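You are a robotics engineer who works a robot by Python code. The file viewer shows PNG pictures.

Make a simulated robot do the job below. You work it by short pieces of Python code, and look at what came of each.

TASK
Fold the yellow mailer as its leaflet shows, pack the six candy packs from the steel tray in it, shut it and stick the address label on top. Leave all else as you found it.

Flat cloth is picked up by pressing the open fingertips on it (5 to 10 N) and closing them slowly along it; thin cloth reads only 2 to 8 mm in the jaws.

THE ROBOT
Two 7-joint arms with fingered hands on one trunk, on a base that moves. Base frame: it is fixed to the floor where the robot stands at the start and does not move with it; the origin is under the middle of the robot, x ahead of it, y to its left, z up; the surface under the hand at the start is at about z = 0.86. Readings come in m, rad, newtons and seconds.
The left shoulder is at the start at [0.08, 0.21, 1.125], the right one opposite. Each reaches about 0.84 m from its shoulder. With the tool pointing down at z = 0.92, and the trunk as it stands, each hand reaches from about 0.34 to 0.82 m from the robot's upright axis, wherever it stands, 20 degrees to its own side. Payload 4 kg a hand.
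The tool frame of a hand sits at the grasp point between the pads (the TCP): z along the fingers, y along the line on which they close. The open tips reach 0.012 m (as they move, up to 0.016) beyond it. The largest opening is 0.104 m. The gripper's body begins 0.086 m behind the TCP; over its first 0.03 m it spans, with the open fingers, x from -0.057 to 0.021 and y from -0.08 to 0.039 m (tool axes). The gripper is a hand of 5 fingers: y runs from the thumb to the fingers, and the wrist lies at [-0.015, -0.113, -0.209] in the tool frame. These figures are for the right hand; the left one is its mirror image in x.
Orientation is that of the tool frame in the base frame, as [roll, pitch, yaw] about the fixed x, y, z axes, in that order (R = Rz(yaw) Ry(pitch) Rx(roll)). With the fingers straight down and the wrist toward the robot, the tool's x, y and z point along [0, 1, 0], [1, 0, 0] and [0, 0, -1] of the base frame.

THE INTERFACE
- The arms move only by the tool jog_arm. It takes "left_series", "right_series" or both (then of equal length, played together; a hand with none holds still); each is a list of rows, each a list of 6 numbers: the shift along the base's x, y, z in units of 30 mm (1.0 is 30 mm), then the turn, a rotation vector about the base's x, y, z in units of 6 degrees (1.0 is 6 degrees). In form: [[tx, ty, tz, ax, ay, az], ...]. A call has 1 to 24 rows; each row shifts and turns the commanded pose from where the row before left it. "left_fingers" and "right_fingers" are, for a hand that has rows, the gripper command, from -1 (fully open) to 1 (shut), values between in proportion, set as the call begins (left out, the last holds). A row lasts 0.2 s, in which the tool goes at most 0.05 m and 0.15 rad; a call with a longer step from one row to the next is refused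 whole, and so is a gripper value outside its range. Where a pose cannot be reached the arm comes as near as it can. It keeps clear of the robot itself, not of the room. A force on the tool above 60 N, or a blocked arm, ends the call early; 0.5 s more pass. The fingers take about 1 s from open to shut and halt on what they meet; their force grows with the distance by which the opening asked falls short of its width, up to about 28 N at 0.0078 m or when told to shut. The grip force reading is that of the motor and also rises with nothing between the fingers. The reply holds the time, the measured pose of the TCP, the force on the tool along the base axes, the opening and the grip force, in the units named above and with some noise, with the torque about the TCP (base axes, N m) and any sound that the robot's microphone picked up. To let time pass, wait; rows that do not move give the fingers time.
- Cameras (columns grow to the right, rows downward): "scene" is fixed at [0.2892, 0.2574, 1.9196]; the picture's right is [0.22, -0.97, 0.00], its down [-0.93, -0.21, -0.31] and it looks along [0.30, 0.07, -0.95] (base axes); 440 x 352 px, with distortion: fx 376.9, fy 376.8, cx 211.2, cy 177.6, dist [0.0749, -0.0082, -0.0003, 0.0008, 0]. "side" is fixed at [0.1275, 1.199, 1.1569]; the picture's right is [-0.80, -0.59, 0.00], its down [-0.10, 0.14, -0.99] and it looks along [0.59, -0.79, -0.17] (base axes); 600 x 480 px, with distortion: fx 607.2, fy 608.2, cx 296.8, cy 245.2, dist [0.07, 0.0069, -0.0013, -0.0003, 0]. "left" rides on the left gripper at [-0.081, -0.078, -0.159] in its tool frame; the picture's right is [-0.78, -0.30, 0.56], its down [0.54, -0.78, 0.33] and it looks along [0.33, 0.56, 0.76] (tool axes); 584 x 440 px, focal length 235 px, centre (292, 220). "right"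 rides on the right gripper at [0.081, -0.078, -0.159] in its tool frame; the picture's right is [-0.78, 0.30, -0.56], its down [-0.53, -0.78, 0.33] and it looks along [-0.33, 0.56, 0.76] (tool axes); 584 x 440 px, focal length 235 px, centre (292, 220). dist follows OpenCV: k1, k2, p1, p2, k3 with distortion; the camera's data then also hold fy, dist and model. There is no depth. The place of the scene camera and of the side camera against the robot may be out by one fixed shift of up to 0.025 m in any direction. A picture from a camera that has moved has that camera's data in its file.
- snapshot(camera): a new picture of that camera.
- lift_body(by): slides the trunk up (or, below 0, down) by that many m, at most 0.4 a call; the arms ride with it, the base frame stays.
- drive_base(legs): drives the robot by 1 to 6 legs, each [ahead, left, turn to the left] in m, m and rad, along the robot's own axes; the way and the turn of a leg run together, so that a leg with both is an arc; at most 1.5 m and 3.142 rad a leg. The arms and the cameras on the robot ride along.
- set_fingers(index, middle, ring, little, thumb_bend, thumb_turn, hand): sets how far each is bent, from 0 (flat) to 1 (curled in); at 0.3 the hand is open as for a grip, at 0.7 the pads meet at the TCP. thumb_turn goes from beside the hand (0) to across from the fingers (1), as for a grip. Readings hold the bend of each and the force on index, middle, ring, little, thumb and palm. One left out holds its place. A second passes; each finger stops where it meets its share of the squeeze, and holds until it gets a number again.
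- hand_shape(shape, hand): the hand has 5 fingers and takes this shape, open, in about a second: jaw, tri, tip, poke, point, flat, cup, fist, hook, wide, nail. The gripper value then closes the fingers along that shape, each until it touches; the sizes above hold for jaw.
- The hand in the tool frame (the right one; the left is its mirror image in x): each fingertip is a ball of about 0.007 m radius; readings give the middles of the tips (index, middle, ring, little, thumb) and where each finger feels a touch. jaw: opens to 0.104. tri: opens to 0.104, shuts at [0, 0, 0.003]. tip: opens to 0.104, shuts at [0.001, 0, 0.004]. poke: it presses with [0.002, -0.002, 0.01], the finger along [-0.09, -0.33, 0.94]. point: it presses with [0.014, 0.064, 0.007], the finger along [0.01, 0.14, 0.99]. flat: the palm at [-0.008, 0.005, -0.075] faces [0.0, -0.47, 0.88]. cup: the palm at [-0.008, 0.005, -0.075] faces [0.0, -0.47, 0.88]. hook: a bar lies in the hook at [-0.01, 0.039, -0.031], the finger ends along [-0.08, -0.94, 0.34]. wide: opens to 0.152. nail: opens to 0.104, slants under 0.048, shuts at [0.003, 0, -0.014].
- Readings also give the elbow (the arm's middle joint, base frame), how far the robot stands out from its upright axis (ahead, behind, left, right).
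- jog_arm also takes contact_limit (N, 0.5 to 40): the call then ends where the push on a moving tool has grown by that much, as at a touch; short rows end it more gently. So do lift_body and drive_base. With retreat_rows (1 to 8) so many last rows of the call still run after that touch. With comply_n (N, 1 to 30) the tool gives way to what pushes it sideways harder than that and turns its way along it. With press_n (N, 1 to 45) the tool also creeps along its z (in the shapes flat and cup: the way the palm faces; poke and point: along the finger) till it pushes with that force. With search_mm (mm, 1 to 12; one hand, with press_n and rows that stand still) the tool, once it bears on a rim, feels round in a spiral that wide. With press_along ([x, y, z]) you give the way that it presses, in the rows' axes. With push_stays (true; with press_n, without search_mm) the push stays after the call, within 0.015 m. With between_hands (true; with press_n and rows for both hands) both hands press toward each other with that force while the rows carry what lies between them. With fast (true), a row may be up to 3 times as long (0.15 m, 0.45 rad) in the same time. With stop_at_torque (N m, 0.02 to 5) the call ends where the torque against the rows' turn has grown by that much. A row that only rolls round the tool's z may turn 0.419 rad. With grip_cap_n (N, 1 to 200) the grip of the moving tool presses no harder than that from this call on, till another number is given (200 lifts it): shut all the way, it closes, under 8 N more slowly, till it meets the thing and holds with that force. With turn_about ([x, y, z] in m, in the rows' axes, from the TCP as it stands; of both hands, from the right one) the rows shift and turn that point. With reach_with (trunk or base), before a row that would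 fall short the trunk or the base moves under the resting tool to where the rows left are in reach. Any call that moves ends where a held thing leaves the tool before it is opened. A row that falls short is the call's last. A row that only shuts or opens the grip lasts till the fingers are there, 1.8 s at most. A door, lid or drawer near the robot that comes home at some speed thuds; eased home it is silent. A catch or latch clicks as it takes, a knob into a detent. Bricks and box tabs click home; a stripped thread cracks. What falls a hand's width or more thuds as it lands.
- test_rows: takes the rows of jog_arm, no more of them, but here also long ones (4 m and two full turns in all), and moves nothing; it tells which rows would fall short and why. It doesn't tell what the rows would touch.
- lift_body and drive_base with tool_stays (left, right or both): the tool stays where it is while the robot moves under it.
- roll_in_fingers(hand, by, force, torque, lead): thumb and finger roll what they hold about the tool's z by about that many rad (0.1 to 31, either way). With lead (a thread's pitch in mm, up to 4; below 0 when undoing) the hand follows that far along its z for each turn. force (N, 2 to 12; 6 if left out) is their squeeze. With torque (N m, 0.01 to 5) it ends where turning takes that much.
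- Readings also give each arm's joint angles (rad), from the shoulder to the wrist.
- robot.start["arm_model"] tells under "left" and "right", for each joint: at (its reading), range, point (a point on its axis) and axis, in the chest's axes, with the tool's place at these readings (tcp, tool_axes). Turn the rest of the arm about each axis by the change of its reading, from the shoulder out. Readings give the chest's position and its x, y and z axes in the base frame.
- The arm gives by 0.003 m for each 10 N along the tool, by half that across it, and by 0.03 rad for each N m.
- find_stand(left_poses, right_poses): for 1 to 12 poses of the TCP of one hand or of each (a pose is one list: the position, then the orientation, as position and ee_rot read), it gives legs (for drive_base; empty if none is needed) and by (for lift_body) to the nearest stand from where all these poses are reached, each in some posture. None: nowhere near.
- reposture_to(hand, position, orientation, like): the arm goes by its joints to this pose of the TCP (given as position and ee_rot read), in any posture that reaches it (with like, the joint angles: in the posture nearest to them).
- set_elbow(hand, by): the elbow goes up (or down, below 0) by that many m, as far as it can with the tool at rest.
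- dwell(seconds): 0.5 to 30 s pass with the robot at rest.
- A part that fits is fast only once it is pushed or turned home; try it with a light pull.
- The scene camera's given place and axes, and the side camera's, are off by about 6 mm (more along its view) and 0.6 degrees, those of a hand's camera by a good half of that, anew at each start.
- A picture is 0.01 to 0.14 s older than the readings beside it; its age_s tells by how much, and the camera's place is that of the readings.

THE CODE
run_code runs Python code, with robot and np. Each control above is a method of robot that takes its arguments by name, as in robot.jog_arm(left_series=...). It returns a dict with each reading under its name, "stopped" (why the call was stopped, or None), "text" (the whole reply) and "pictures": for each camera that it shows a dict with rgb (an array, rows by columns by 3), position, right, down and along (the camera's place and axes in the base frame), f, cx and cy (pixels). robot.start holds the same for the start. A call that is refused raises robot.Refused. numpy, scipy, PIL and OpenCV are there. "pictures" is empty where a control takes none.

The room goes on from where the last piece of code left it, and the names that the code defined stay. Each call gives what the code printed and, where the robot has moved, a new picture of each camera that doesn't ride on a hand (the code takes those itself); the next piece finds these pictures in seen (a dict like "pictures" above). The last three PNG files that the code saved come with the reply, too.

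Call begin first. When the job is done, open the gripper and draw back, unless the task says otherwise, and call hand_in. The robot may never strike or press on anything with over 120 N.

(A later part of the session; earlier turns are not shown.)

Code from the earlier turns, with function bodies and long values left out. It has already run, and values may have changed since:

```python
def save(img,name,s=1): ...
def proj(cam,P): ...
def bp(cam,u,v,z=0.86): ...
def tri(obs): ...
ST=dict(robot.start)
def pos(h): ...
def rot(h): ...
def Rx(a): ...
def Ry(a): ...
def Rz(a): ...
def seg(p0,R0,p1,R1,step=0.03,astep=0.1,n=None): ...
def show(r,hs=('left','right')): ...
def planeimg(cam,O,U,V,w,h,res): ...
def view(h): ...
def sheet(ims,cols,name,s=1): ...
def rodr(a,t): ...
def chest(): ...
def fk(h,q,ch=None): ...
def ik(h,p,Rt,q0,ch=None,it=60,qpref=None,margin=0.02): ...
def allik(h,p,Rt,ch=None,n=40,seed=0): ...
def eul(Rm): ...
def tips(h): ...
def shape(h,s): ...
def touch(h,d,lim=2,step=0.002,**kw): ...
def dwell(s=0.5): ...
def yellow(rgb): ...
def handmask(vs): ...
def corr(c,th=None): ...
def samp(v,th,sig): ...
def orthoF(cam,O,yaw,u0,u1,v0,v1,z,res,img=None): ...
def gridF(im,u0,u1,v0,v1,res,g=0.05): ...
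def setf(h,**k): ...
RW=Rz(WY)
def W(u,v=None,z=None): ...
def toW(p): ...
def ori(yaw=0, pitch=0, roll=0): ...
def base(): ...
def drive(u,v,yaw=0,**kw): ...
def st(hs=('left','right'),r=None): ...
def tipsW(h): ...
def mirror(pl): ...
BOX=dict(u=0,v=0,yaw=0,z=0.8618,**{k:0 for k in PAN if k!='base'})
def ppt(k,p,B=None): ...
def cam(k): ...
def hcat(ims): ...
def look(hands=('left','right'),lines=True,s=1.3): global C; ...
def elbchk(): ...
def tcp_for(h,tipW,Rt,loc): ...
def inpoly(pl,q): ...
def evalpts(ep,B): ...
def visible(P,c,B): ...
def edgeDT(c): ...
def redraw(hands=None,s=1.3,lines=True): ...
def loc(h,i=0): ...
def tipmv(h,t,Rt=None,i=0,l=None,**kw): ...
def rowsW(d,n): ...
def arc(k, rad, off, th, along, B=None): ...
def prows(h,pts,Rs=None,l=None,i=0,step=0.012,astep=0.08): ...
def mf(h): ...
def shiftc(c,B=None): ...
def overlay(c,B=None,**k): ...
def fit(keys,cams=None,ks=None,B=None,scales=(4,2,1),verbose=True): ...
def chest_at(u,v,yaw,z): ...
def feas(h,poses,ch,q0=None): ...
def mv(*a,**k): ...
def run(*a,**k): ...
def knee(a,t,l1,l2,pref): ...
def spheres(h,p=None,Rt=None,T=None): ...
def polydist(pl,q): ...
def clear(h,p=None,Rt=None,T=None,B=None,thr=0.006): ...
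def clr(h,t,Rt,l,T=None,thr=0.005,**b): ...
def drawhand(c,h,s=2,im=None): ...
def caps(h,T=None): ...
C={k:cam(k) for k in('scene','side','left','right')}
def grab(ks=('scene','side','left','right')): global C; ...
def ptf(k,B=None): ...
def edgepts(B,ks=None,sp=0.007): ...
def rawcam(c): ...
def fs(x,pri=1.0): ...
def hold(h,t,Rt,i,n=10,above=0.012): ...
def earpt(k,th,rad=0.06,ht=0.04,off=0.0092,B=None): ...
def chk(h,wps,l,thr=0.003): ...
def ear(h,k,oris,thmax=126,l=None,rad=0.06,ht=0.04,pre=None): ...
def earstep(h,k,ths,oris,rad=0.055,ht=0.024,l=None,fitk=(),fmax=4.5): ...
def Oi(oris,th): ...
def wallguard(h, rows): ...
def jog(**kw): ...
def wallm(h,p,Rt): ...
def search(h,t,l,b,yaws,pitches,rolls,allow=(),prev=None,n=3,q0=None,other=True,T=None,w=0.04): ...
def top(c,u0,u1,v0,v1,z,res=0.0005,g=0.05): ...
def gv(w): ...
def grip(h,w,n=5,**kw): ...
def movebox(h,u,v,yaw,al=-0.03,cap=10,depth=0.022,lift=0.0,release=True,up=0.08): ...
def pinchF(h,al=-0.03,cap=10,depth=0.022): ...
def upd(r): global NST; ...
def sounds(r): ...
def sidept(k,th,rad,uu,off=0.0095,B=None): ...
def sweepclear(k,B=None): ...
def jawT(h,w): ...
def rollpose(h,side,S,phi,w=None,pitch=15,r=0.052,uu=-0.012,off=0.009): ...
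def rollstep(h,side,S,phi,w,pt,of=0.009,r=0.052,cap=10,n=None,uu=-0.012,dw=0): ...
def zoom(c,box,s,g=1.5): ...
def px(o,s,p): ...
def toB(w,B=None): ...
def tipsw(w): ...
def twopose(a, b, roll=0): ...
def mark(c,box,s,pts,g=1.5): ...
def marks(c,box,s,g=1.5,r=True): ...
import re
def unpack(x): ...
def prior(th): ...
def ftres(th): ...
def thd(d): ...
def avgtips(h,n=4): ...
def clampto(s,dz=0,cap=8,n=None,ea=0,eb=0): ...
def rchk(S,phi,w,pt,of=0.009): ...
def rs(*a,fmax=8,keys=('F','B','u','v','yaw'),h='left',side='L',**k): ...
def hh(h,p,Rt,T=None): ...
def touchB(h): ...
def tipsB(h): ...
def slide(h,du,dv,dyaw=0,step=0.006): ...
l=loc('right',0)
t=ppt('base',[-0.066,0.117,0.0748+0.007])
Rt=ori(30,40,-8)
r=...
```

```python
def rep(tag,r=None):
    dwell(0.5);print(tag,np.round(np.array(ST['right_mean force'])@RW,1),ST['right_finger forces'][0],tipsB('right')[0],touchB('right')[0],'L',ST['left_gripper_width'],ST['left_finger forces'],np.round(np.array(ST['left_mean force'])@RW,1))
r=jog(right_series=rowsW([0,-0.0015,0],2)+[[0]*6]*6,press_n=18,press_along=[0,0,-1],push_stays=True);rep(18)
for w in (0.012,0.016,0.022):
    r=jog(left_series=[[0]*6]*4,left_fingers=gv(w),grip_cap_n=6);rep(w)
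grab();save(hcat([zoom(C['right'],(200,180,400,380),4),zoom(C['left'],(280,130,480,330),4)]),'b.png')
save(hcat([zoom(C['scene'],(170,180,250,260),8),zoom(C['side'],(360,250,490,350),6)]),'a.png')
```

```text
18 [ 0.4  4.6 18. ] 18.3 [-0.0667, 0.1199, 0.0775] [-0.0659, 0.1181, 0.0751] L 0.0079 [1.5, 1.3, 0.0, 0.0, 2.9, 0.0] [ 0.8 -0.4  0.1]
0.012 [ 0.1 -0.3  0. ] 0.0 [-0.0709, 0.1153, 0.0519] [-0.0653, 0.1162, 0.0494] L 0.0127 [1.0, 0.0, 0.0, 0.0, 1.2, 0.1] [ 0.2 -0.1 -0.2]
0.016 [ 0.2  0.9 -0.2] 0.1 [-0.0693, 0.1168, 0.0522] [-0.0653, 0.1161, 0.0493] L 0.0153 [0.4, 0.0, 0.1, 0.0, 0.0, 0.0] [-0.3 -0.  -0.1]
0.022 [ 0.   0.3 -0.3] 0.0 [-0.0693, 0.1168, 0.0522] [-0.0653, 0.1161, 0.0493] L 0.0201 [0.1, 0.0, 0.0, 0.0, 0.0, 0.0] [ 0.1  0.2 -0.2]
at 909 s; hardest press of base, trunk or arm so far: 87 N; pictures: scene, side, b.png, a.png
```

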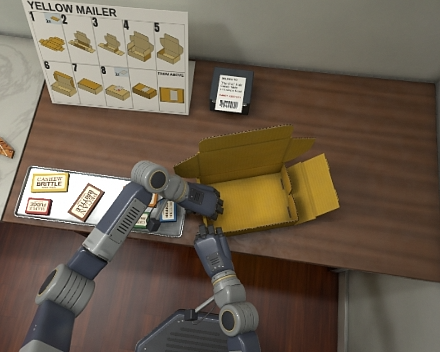

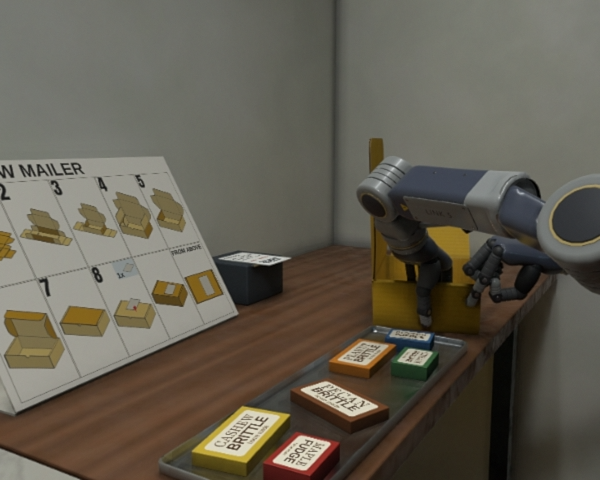

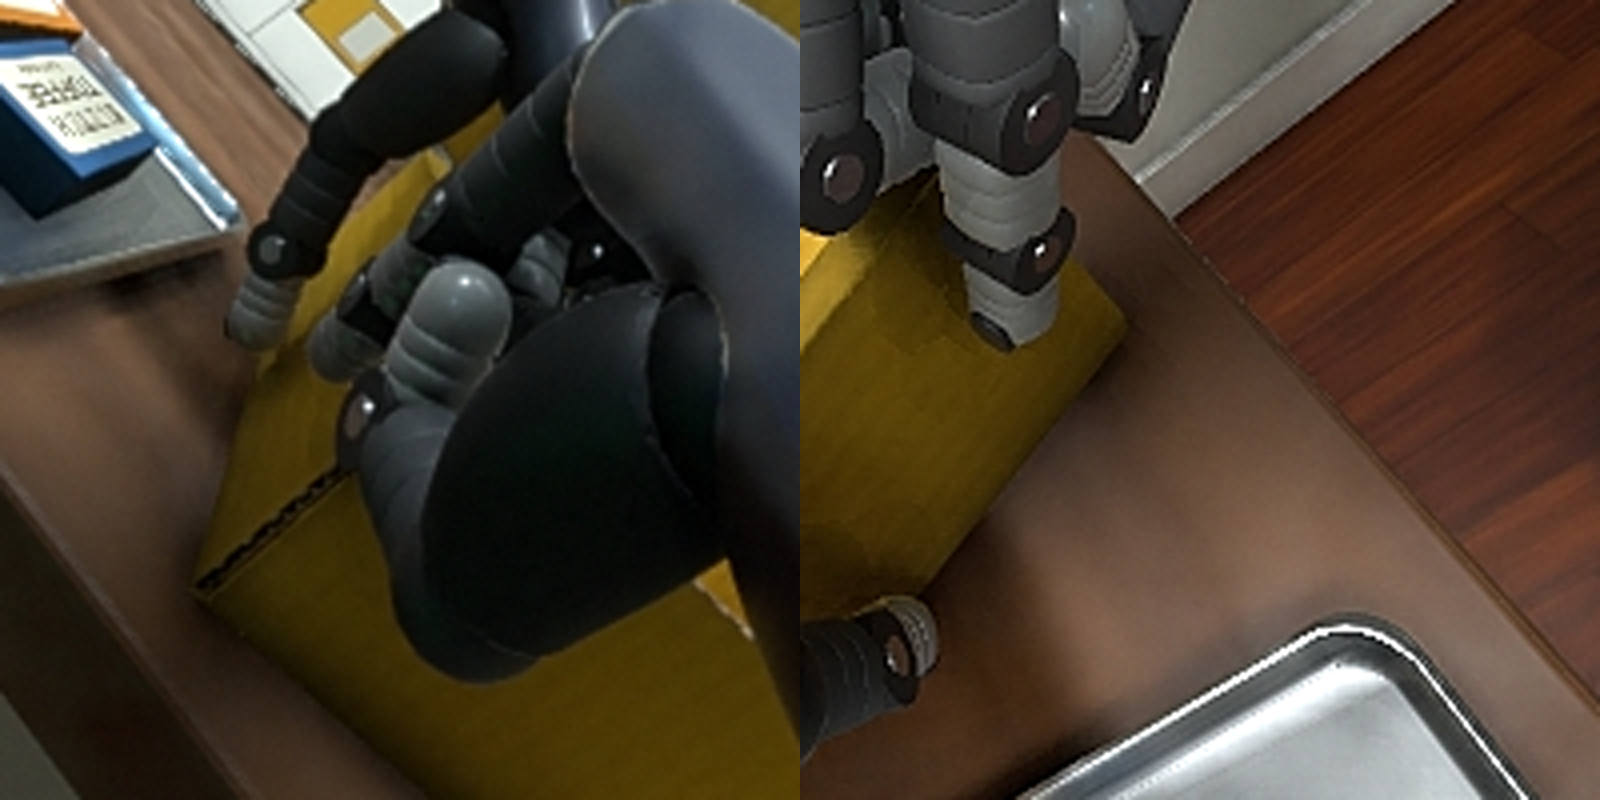

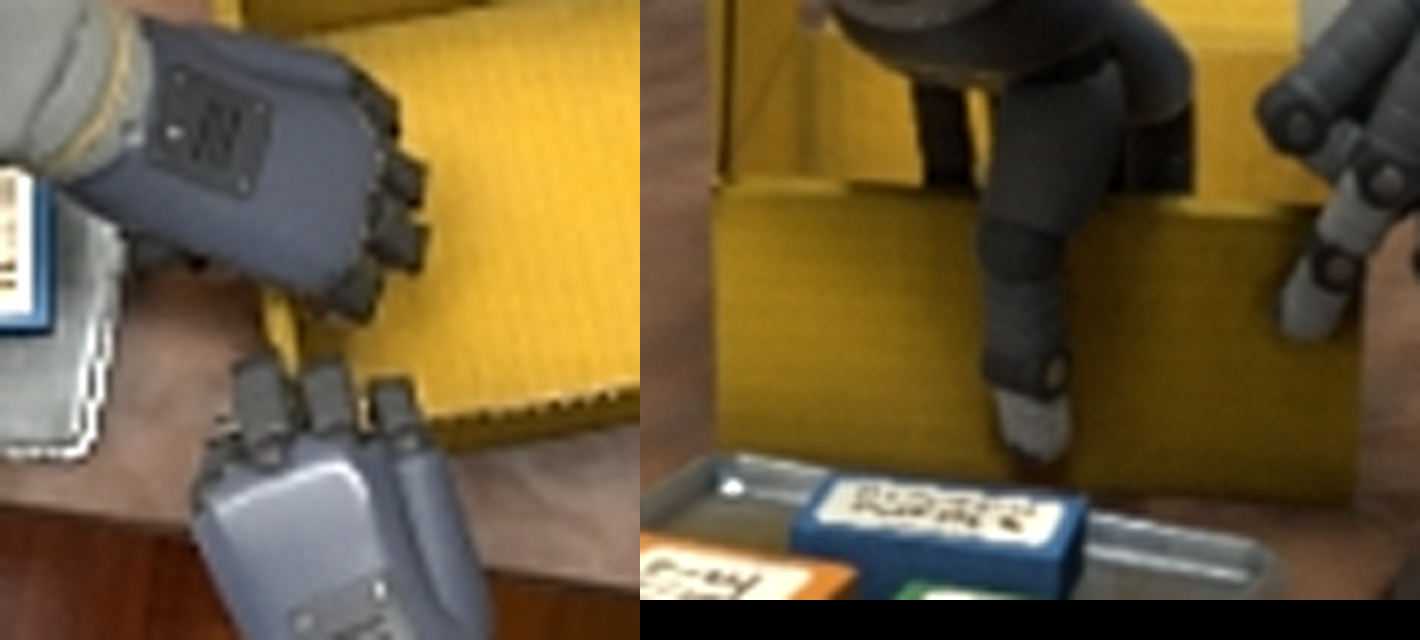

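```python
t=tipsW('right')[0]
tipmv('right',t+[-0.012,0.004,0.012],step=0.006);tipmv('right',t+[-0.03,0.004,0.05]);print(mf('right'))
mv('right',W(-0.13,0.16,0.99),ori(50,12),quiet=True)
BOX.update(yaw=18,u=-0.006,v=0.18);grab();fit(['u','v','yaw','F','B','lid','SR'],scales=(10,6,3,2,1))
for w in (0.03,0.042):
    grip('left',w,4);print(w,ST['left_gripper_width'],mf('left'),ST['left_finger forces'],tipsB('left'))
grab();fit(['u','v','yaw','F','B','lid','SR'])
redraw();uv=proj(C['right'],W(ppt('base',[-0.02,0.115,0.03])))[0].astype(int);bx=(max(0,uv[0]-80),uv[1]-60,uv[0]+100,uv[1]+50)
save(zoom(C['right'],bx,6,2.5),'c.png')
```

```text
[ 0.15 -0.2  -0.11]
{'u': -0.0086, 'v': 0.1855, 'yaw': 17.6, 'F': 92.6, 'B': 87.9, 'lid': -0.4, 'SR': 51.9} med px 0.6
0.03 0.029 [-0.02  0.2   0.11] [0.1, 0.1, 0.1, 0.0, 0.1, 0.0] [[-0.0247, 0.099, 0.019], [-0.0087, 0.0927, 0.0193], [0.0065, 0.0851, 0.0231], [0.0191, 0.078, 0.0358], [-0.0008, 0.1372, 0.018]]
0.042 0.0397 [ 0.01 -0.2  -0.08] [0.1, 0.1, 0.0, 0.0, 0.0, 0.1] [[-0.0278, 0.0943, 0.0191], [-0.0112, 0.0857, 0.0201], [0.0045, 0.0787, 0.0236], [0.0178, 0.0736, 0.0352], [0.0008, 0.1435, 0.017]]
{'u': -0.0085, 'v': 0.1858, 'yaw': 17.6, 'F': 92.0, 'B': 88.5, 'lid': -1.0, 'SR': 52.3} med px 0.59
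at 917 s; hardest press of base, trunk or arm so far: 87 N; pictures: scene, side, a.png, b.png, c.png
```

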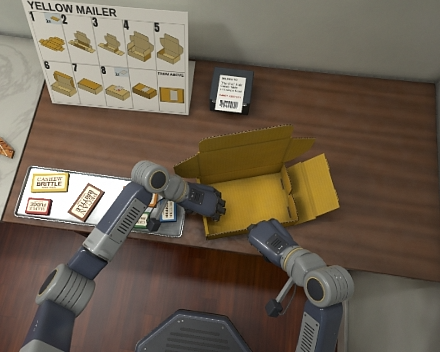

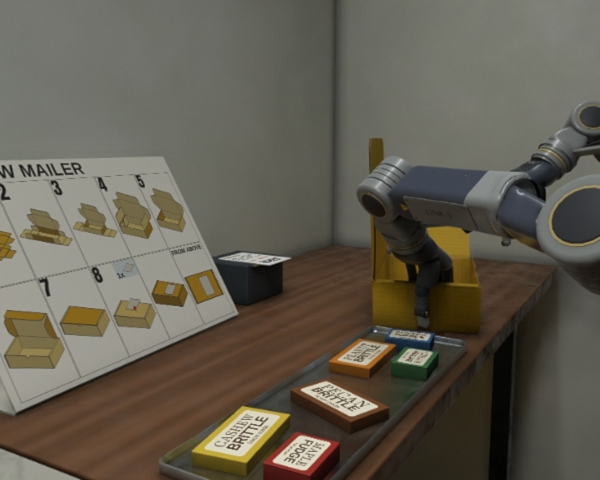

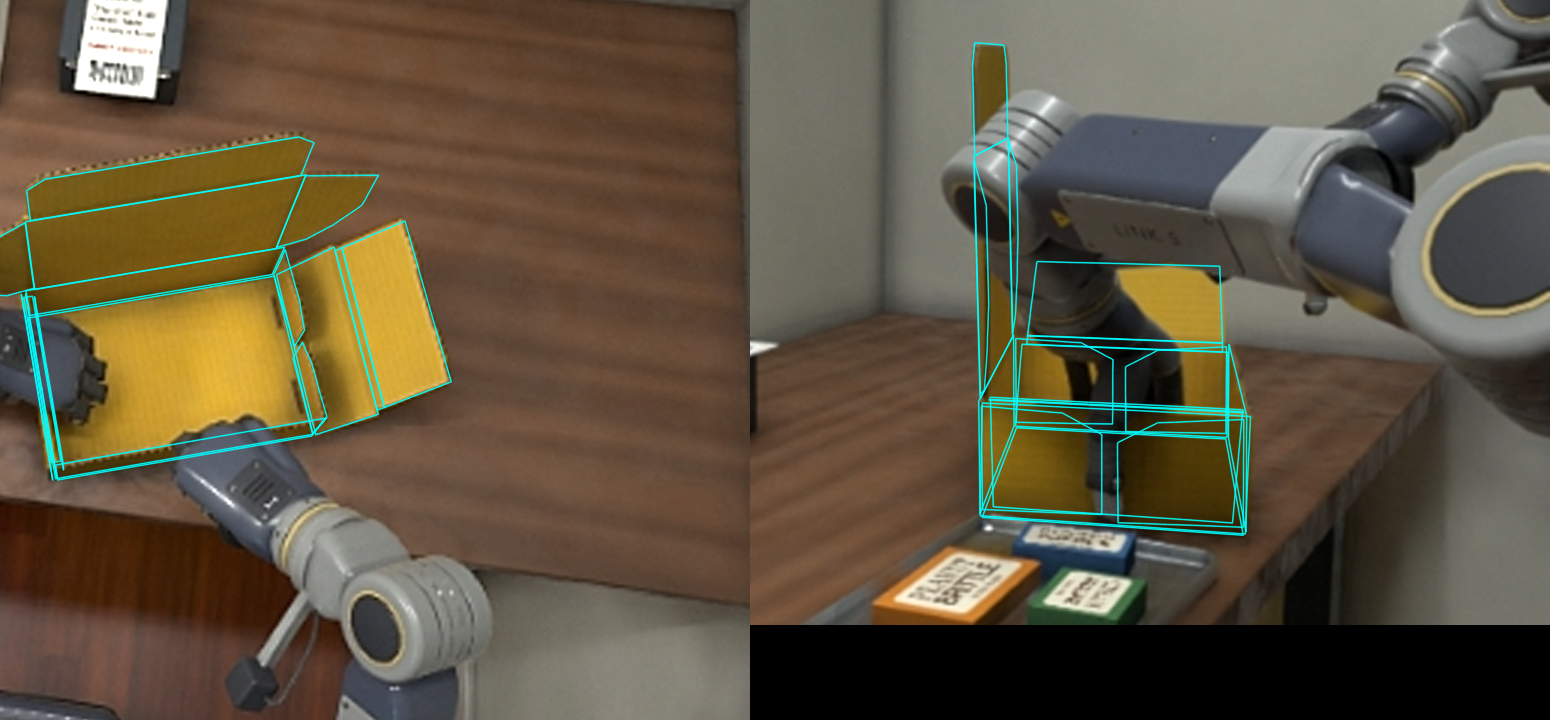

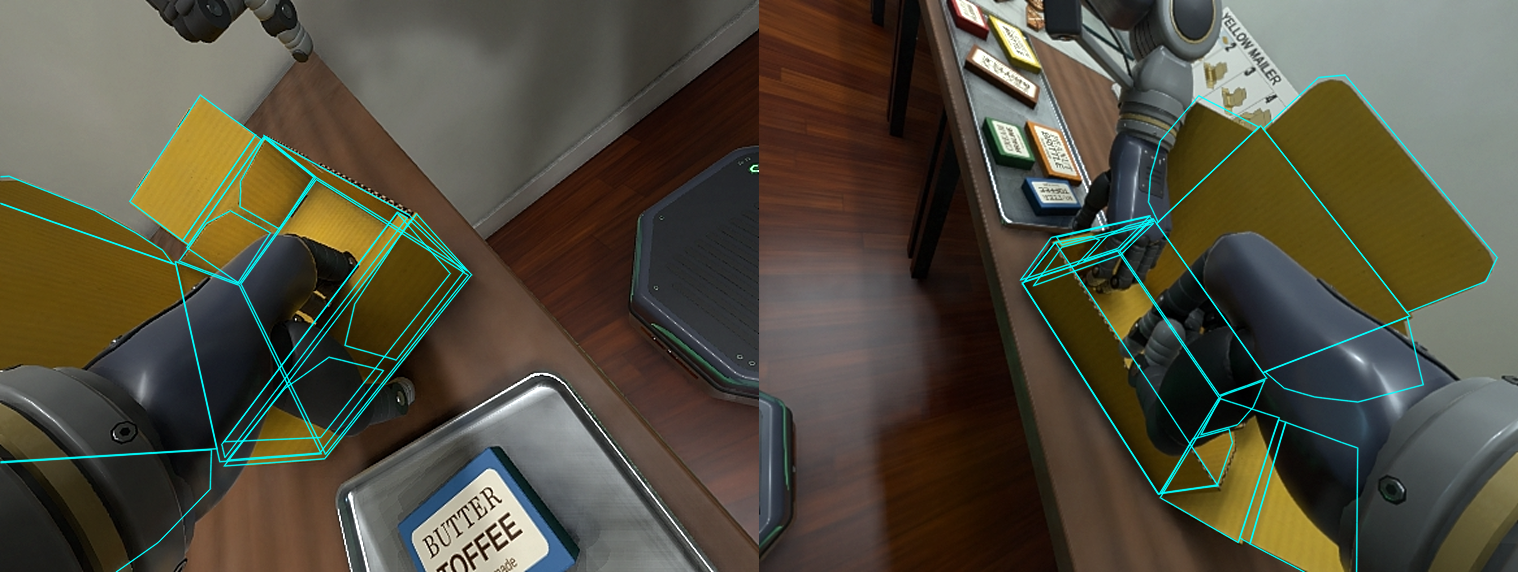

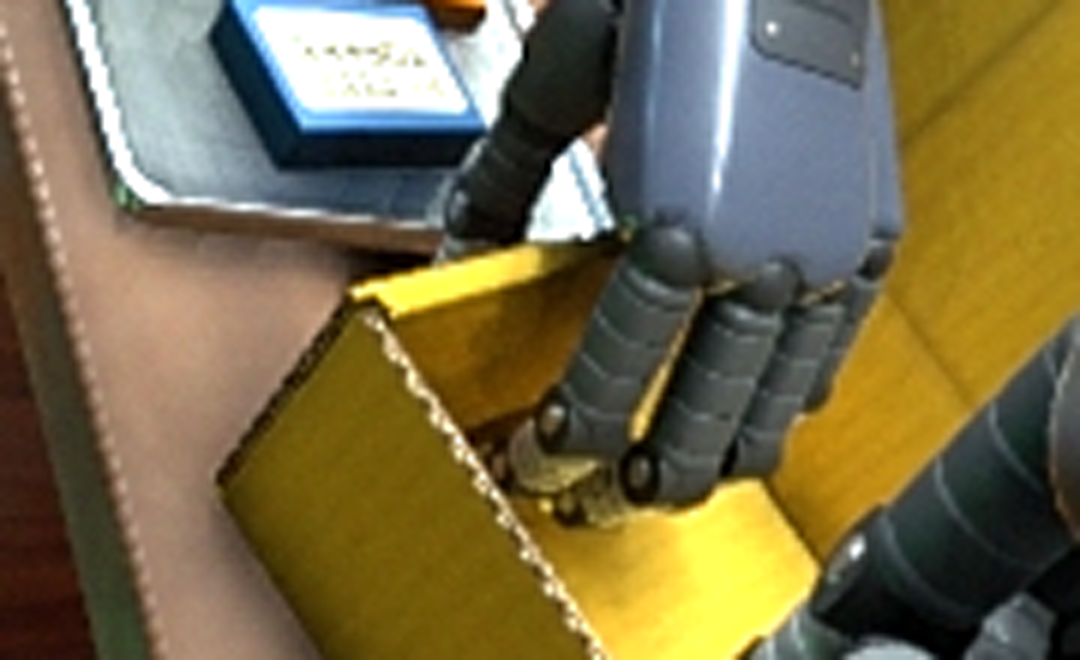

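```python
p=pos('left');mv('left',p+RW@np.array([-0.012,-0.002,0.03]),rot('left'),step=0.008,quiet=True);mv('left',p+RW@np.array([-0.02,0.0,0.095]),rot('left'),quiet=True);print(mf('left'))
mv('left',p+RW@np.array([-0.07,0.08,0.14]),rot('left'),quiet=True)
Rt=ori(75,10);t=(-0.05,0.16,0.99);print(clear('right',W(t),Rt,None,None,0.02),feas('right',[(t,Rt,(0,0,0))],chest()))
mv('right',W(t),Rt,quiet=True)
grab();fit(['u','v','yaw','F','B','lid','SR','SL','TL','IL']);
uv=proj(C['right'],W(ppt('base',[0,0.115,0.035])))[0].astype(int);bx=(max(0,uv[0]-90),max(0,uv[1]-60),uv[0]+90,uv[1]+60)
save(zoom(C['right'],bx,6,2.5),'c.png');redraw()
```

```text
[-0.2   0.12 -0.09]
[] [(np.float64(0.1), [0.5, 0.7, -0.6, 1.4, 1.1, -1.6, -1.0], [-0.34, -0.03, 1.04])]
{'u': -0.0087, 'v': 0.1837, 'yaw': 17.5, 'F': 91.5, 'B': 87.6, 'lid': -0.2, 'SR': 54.5, 'SL': 92.6, 'TL': 128.3, 'IL': 52.3} med px 0.63
at 923 s; hardest press of base, trunk or arm so far: 87 N; pictures: scene, side, c.png, a.png, b.png
```

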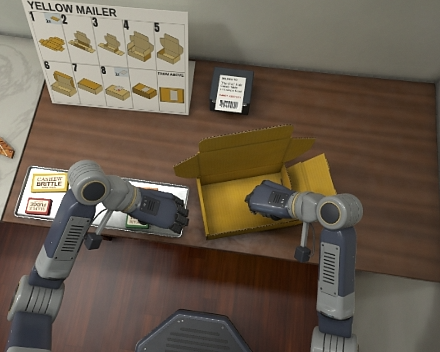

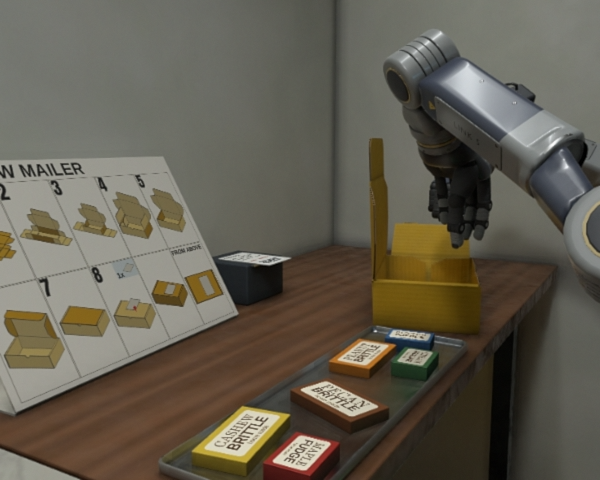

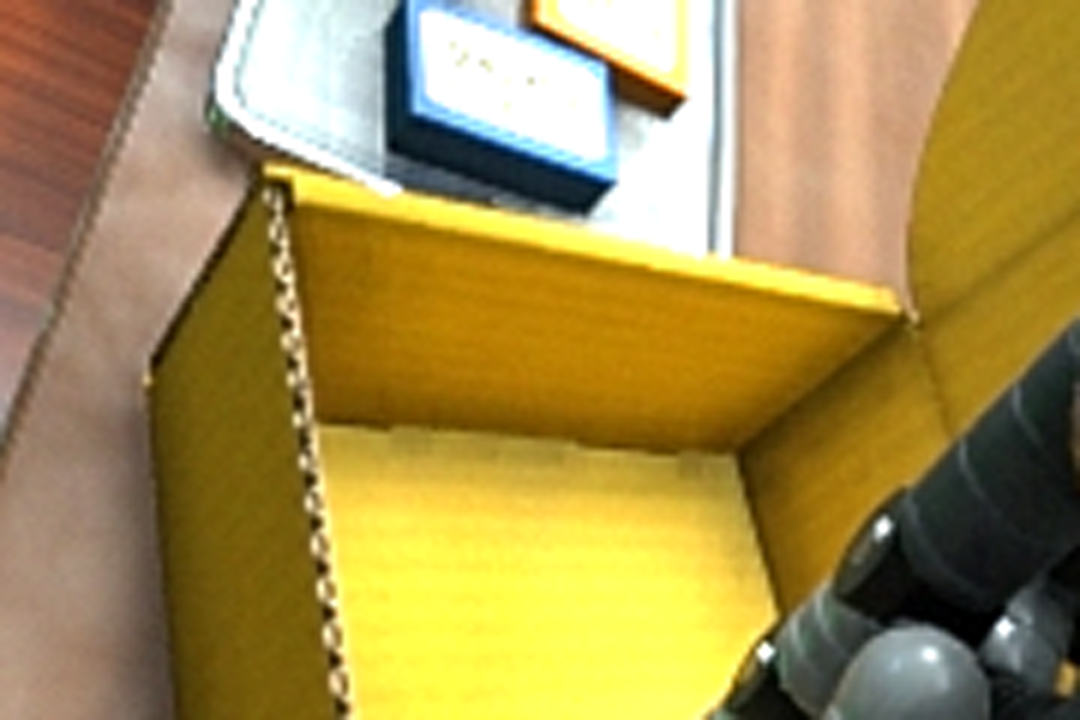

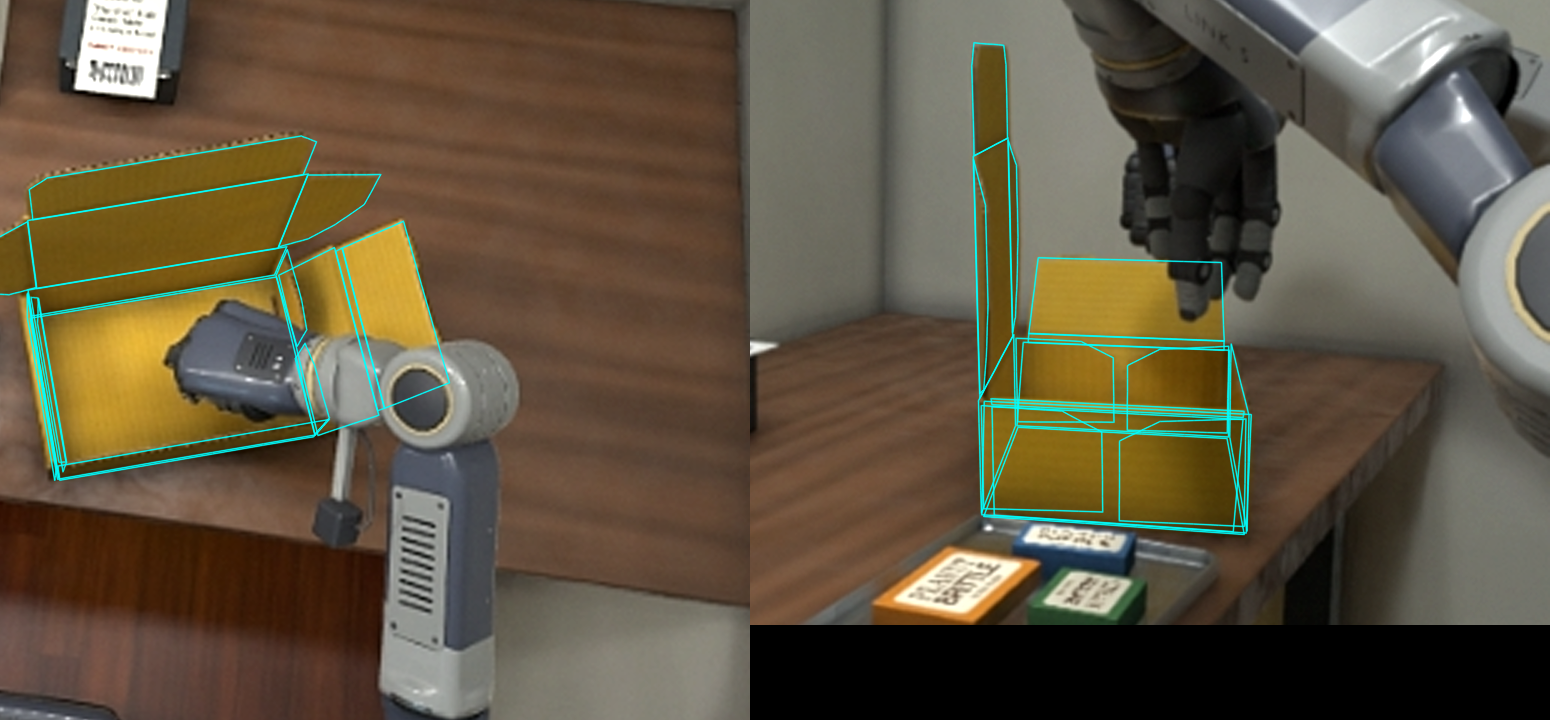

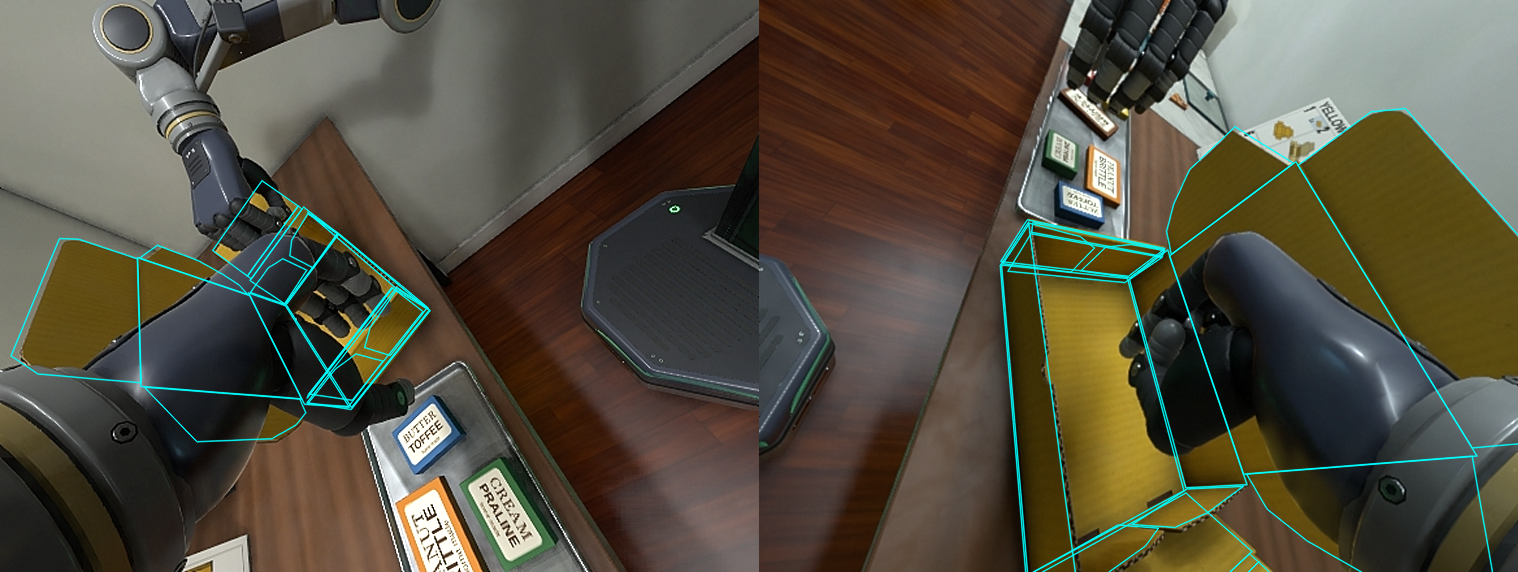

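```python
print([k for k in ST if not k.startswith('stopped in')])
BOX.update(SL=90,TL=90,IL=90);fit(['u','v','yaw','F','B','lid','SR','eFR','eBR'])
c=C['right']
save(hcat([zoom(c,(190,150,340,250),6,2.0),zoom(C['scene'],(185,170,235,250),8,1.3)]),'c.png')
```

```text
['stopped', 'text', 't', 'left_position', 'left_ee_rot', 'left_ft_force', 'left_moment', 'left_gripper_width', 'left_grasp_force', 'left_shape', 'left_bend', 'left_finger forces', 'left_fingertips', 'left_joint angles', 'left_elbow', 'right_position', 'right_ee_rot', 'right_ft_force', 'right_moment', 'right_gripper_width', 'right_grasp_force', 'right_shape', 'right_bend', 'right_finger forces', 'right_fingertips', 'right_joint angles', 'right_elbow', 'trunk travel left (down, up)', 'robot x, y, heading', 'stands out', 'chest position', 'chest axes', 'pictures', 'arm_model', "left joints allow a turn about the tool's z of", 'left_mean force', 'right_mean force', "right joints allow a turn about the tool's z of", 'left_touch', 'right_touch', 'right_still pressing with', 'the right forearm leant on something, up to 113 N', 'hardest press of base, trunk or arm so far', 'stops so far', 'the right forearm leant on something, up to 45 N', 'left_still pressing with']
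{'u': -0.0084, 'v': 0.1846, 'yaw': 17.5, 'F': 91.3, 'B': 88.0, 'lid': -0.6, 'SR': 54.0, 'eFR': 88.5, 'eBR': 85.1} med px 0.63
at 923 s; hardest press of base, trunk or arm so far: 87 N; pictures: c.png
```

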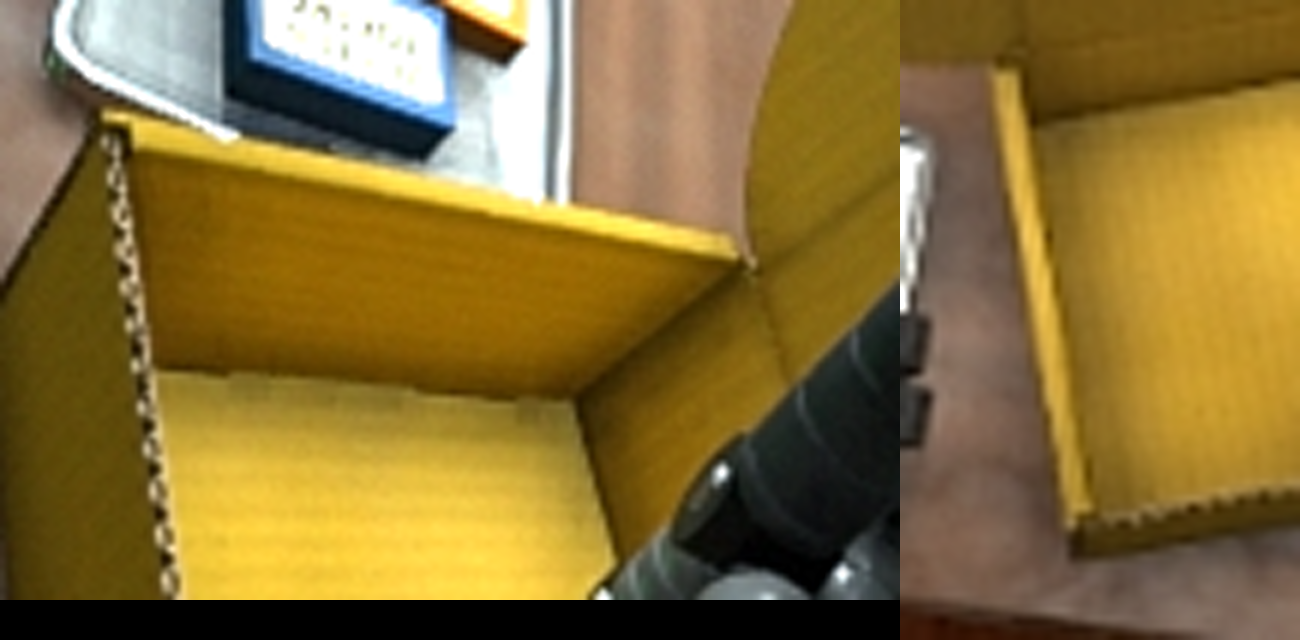

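```python
mv('right',W(-0.10,0.08,1.0),ori(60,10),quiet=True)
p=W(-0.11,0.33,1.03);Rt=ori(-40,10);mv('left',p,Rt,quiet=True)
shape('left','poke');Rt=ori(-5,15);mv('left',W(-0.10,0.32,1.0),Rt,quiet=True);dwell(0.5);l=loc('left',0);print(np.round(l,4))
t=ppt('base',[-0.01,0.1155,0.0755+0.007]);print(t,clr('left',t,Rt,l,thr=0.012),hh('left',W(t)-Rt@l,Rt))
tipmv('left',t+[0,0,0.02],Rt);tipmv('left',t+[0,0,0.006],Rt,step=0.005)
grab();fit(['u','v','yaw','B','lid'])
print(np.mean([toB(avgtips('left',1)[0]) for i in range(3)],0))
uv=proj(C['right'],W(ppt('base',[0,0.115,0.045])))[0].astype(int);bx=(max(0,uv[0]-70),max(0,uv[1]-50),uv[0]+70,uv[1]+50)
save(hcat([marks(C['right'],bx,6),marks(C['left'],(220,180,400,380),3)]),'b.png')
```

```text
[-0.0033 -0.0006  0.0023]
[-0.05270572  0.2917107   0.9443    ] [(-3, 'TL', 'indexD'), (-1, 'IL', 'indexD'), (3, 'SL', 'indexD')] 0.121
{'u': -0.0093, 'v': 0.1829, 'yaw': 17.6, 'B': 88.9, 'lid': -2.3} med px 0.68
[-0.00875592  0.1155675   0.08787985]
at 935 s; hardest press of base, trunk or arm so far: 87 N; pictures: scene, side, b.png
```

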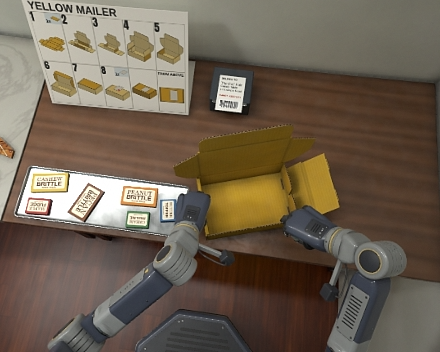

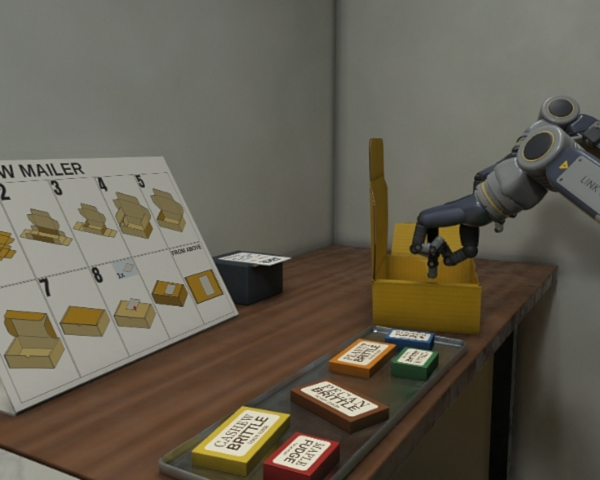

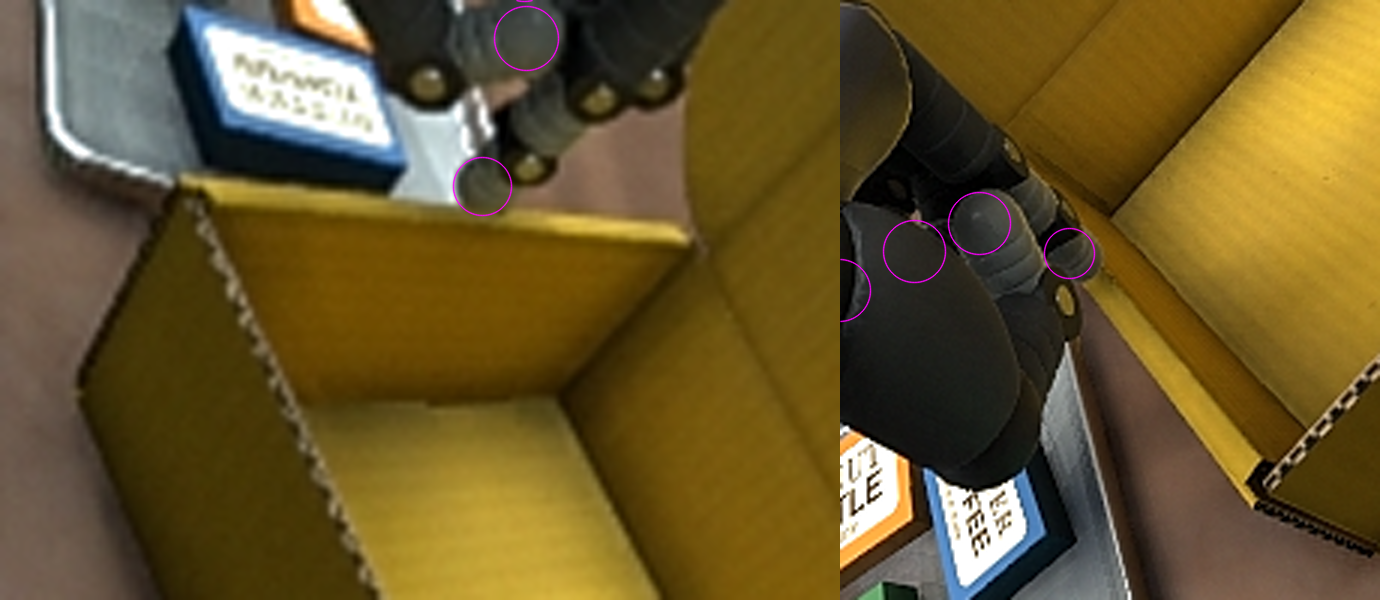

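```python
def snap(c):
    r=robot.snapshot(camera=c)
    for l in r['text'].split('\n'):
        if re.search(r'click|thud|sound|heard|crack',l): print('  >> snap:',l[:200])
    return r['pictures'][c]
def fB(h): return np.round(np.array(ST[h+'_mean force'])@RW@Rz(BOX['yaw']),1)
def presssteps(h,nmax=24,step=0.0015,k=12,cb=None):
    for i in range(k):
        r=jog(**{h+'_series':rowsW([0,0,-step],2)+[[0]*6]*3});F=fB(h)
        print(i,F,tipsB(h)[0],touchB(h)[0])
        if cb: cb(F)
        if F[2]>nmax or (F[2]>5 and abs(F[1])>0.3*F[2]): break
r=touch('left',[0,0,-0.012],lim=1.5,step=0.001);dwell(0.5);print(fB('left'),tipsB('left')[0],touchB('left')[0])
ims=[cam('right')]
presssteps('left',cb=lambda F:ims.append(cam('right')))
bx2=(uv[0]-40,uv[1]-25,uv[0]+50,uv[1]+30)
save(np.vstack([zoom(ims[0],bx2,10,2.2),zoom(ims[-1],bx2,10,2.2)]),'b.png')
```

```text
[-0.2  0.   0.1] [-0.0084, 0.1187, 0.0834] [-0.0037, 0.1099, 0.0854]
0 [-0.4 -1.1  2.9] [-0.0076, 0.1193, 0.0832] [-0.0037, 0.1187, 0.0772]
1 [-0.6 -1.9  4.7] [-0.0078, 0.1195, 0.0831] [-0.004, 0.1191, 0.0763]
2 [-0.7 -2.3  7.7] [-0.0077, 0.1182, 0.0833] [-0.0034, 0.1166, 0.0765]
  >> heard: click, click
3 [-0.5 -0.5 10.1] [-0.0079, 0.1187, 0.0807] [-0.0031, 0.1178, 0.075]
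4 [-0.4 -0.5 10.2] [-0.0076, 0.1186, 0.0805] [-0.0029, 0.117, 0.0747]
5 [-1.6 -1.1 11.7] [-0.0081, 0.1188, 0.0803] [-0.0029, 0.1172, 0.0747]
6 [-3.9  0.7 16.2] [-0.0069, 0.1174, 0.0804] [-0.0018, 0.118, 0.0734]
7 [-5.3  0.5 17.8] [-0.008, 0.1157, 0.0798] [-0.002, 0.1166, 0.0751]
8 [-6.4  0.7 19.1] [-0.0077, 0.1155, 0.0797] [-0.0023, 0.1154, 0.0752]
9 [-7.1  0.9 20.6] [-0.008, 0.1162, 0.0799] [-0.0029, 0.1163, 0.0758]
10 [-6.4  2.5 22.9] [-0.0075, 0.1158, 0.0778] [-0.001, 0.1159, 0.0736]
11 [-6.5  1.1 25.3] [-0.0063, 0.116, 0.0783] [-0.0011, 0.1171, 0.0733]
at 952 s; hardest press of base, trunk or arm so far: 87 N; pictures: scene, side, b.png
```

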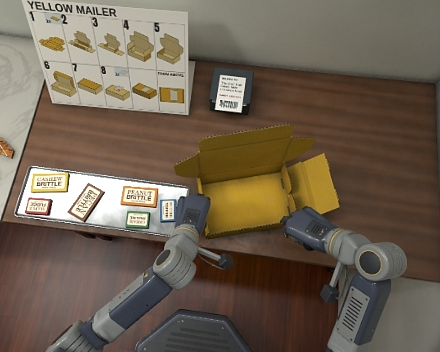

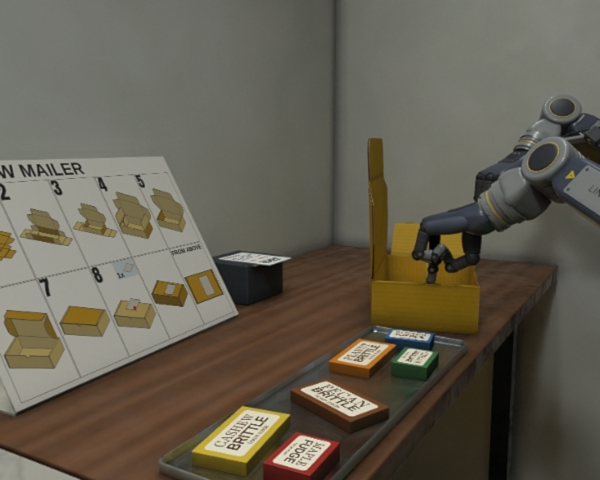

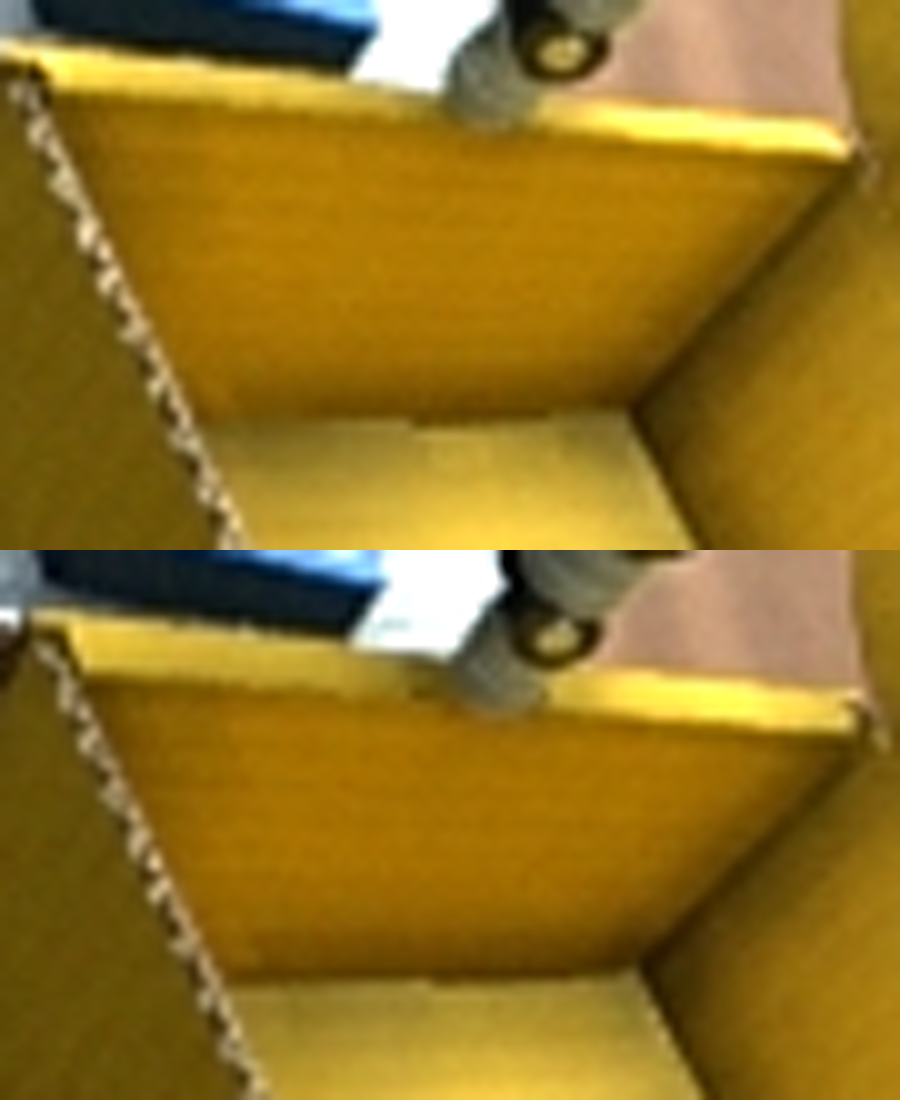

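```python
run('left',rowsW([0,0,0.02],10));run('left',rowsW([-0.02,0,0.06],5))
shape('left','jaw');grip('left',0.045,4)
grab();fit(['u','v','yaw','F','B','lid','SR'])
def pinchpose(h,side,uu=-0.012,z=0.024,pitch=3):
    s=1 if side=='L' else -1
    return W(ppt('base',[uu,s*0.119,z])),ori(BOX['yaw']-90*s,pitch)
p,Rt=pinchpose('left','L')
print(clear('left',p,Rt,jawT('left',0.04),None,0.01),clear('left',p+[0,0,0.075],Rt,jawT('left',0.04),None,0.01))
mv('left',p+RW@np.array([-0.04,0.0,0.11]),ori(-35,8),quiet=True)
mv('left',p+[0,0,0.08],Rt,quiet=True);grip('left',0.036,2)
r=mv('left',p,Rt,step=0.008,quiet=True);print(mf('left'),ST['left_finger forces'])
r=jog(left_series=[[0]*6]*7,left_fingers=1.0,grip_cap_n=16);print(ST['left_gripper_width'],mf('left'),ST['left_finger forces'])
grab();fit(['u','v','yaw'])
slide('left',0,-0.003,-10);slide('left',0.0,0,-11)
redraw()
```

```text
{'u': -0.0061, 'v': 0.1846, 'yaw': 16.9, 'F': 90.9, 'B': 90.6, 'lid': -4.3, 'SR': 53.6} med px 0.6
[] []
[-0.17  0.13 -0.52] [0.1, 0.0, 0.0, 0.0, 0.0, 0.0]
0.0017 [-0.33 -0.08  0.52] [7.9, 6.5, 0.1, 1.0, 15.8, 0.0]
{'u': -0.0047, 'v': 0.1892, 'yaw': 18.6} med px 0.56
[ 0.17 -0.53  2.44] 0.0012 {'u': -0.0048, 'v': 0.1865, 'yaw': 18.7} med px 0.57
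[0.09 0.23 1.28] 0.0014 {'u': -0.0137, 'v': 0.1821, 'yaw': 13.5} med px 0.56
at 974 s; hardest press of base, trunk or arm so far: 87 N; pictures: scene, side, a.png, b.png
```

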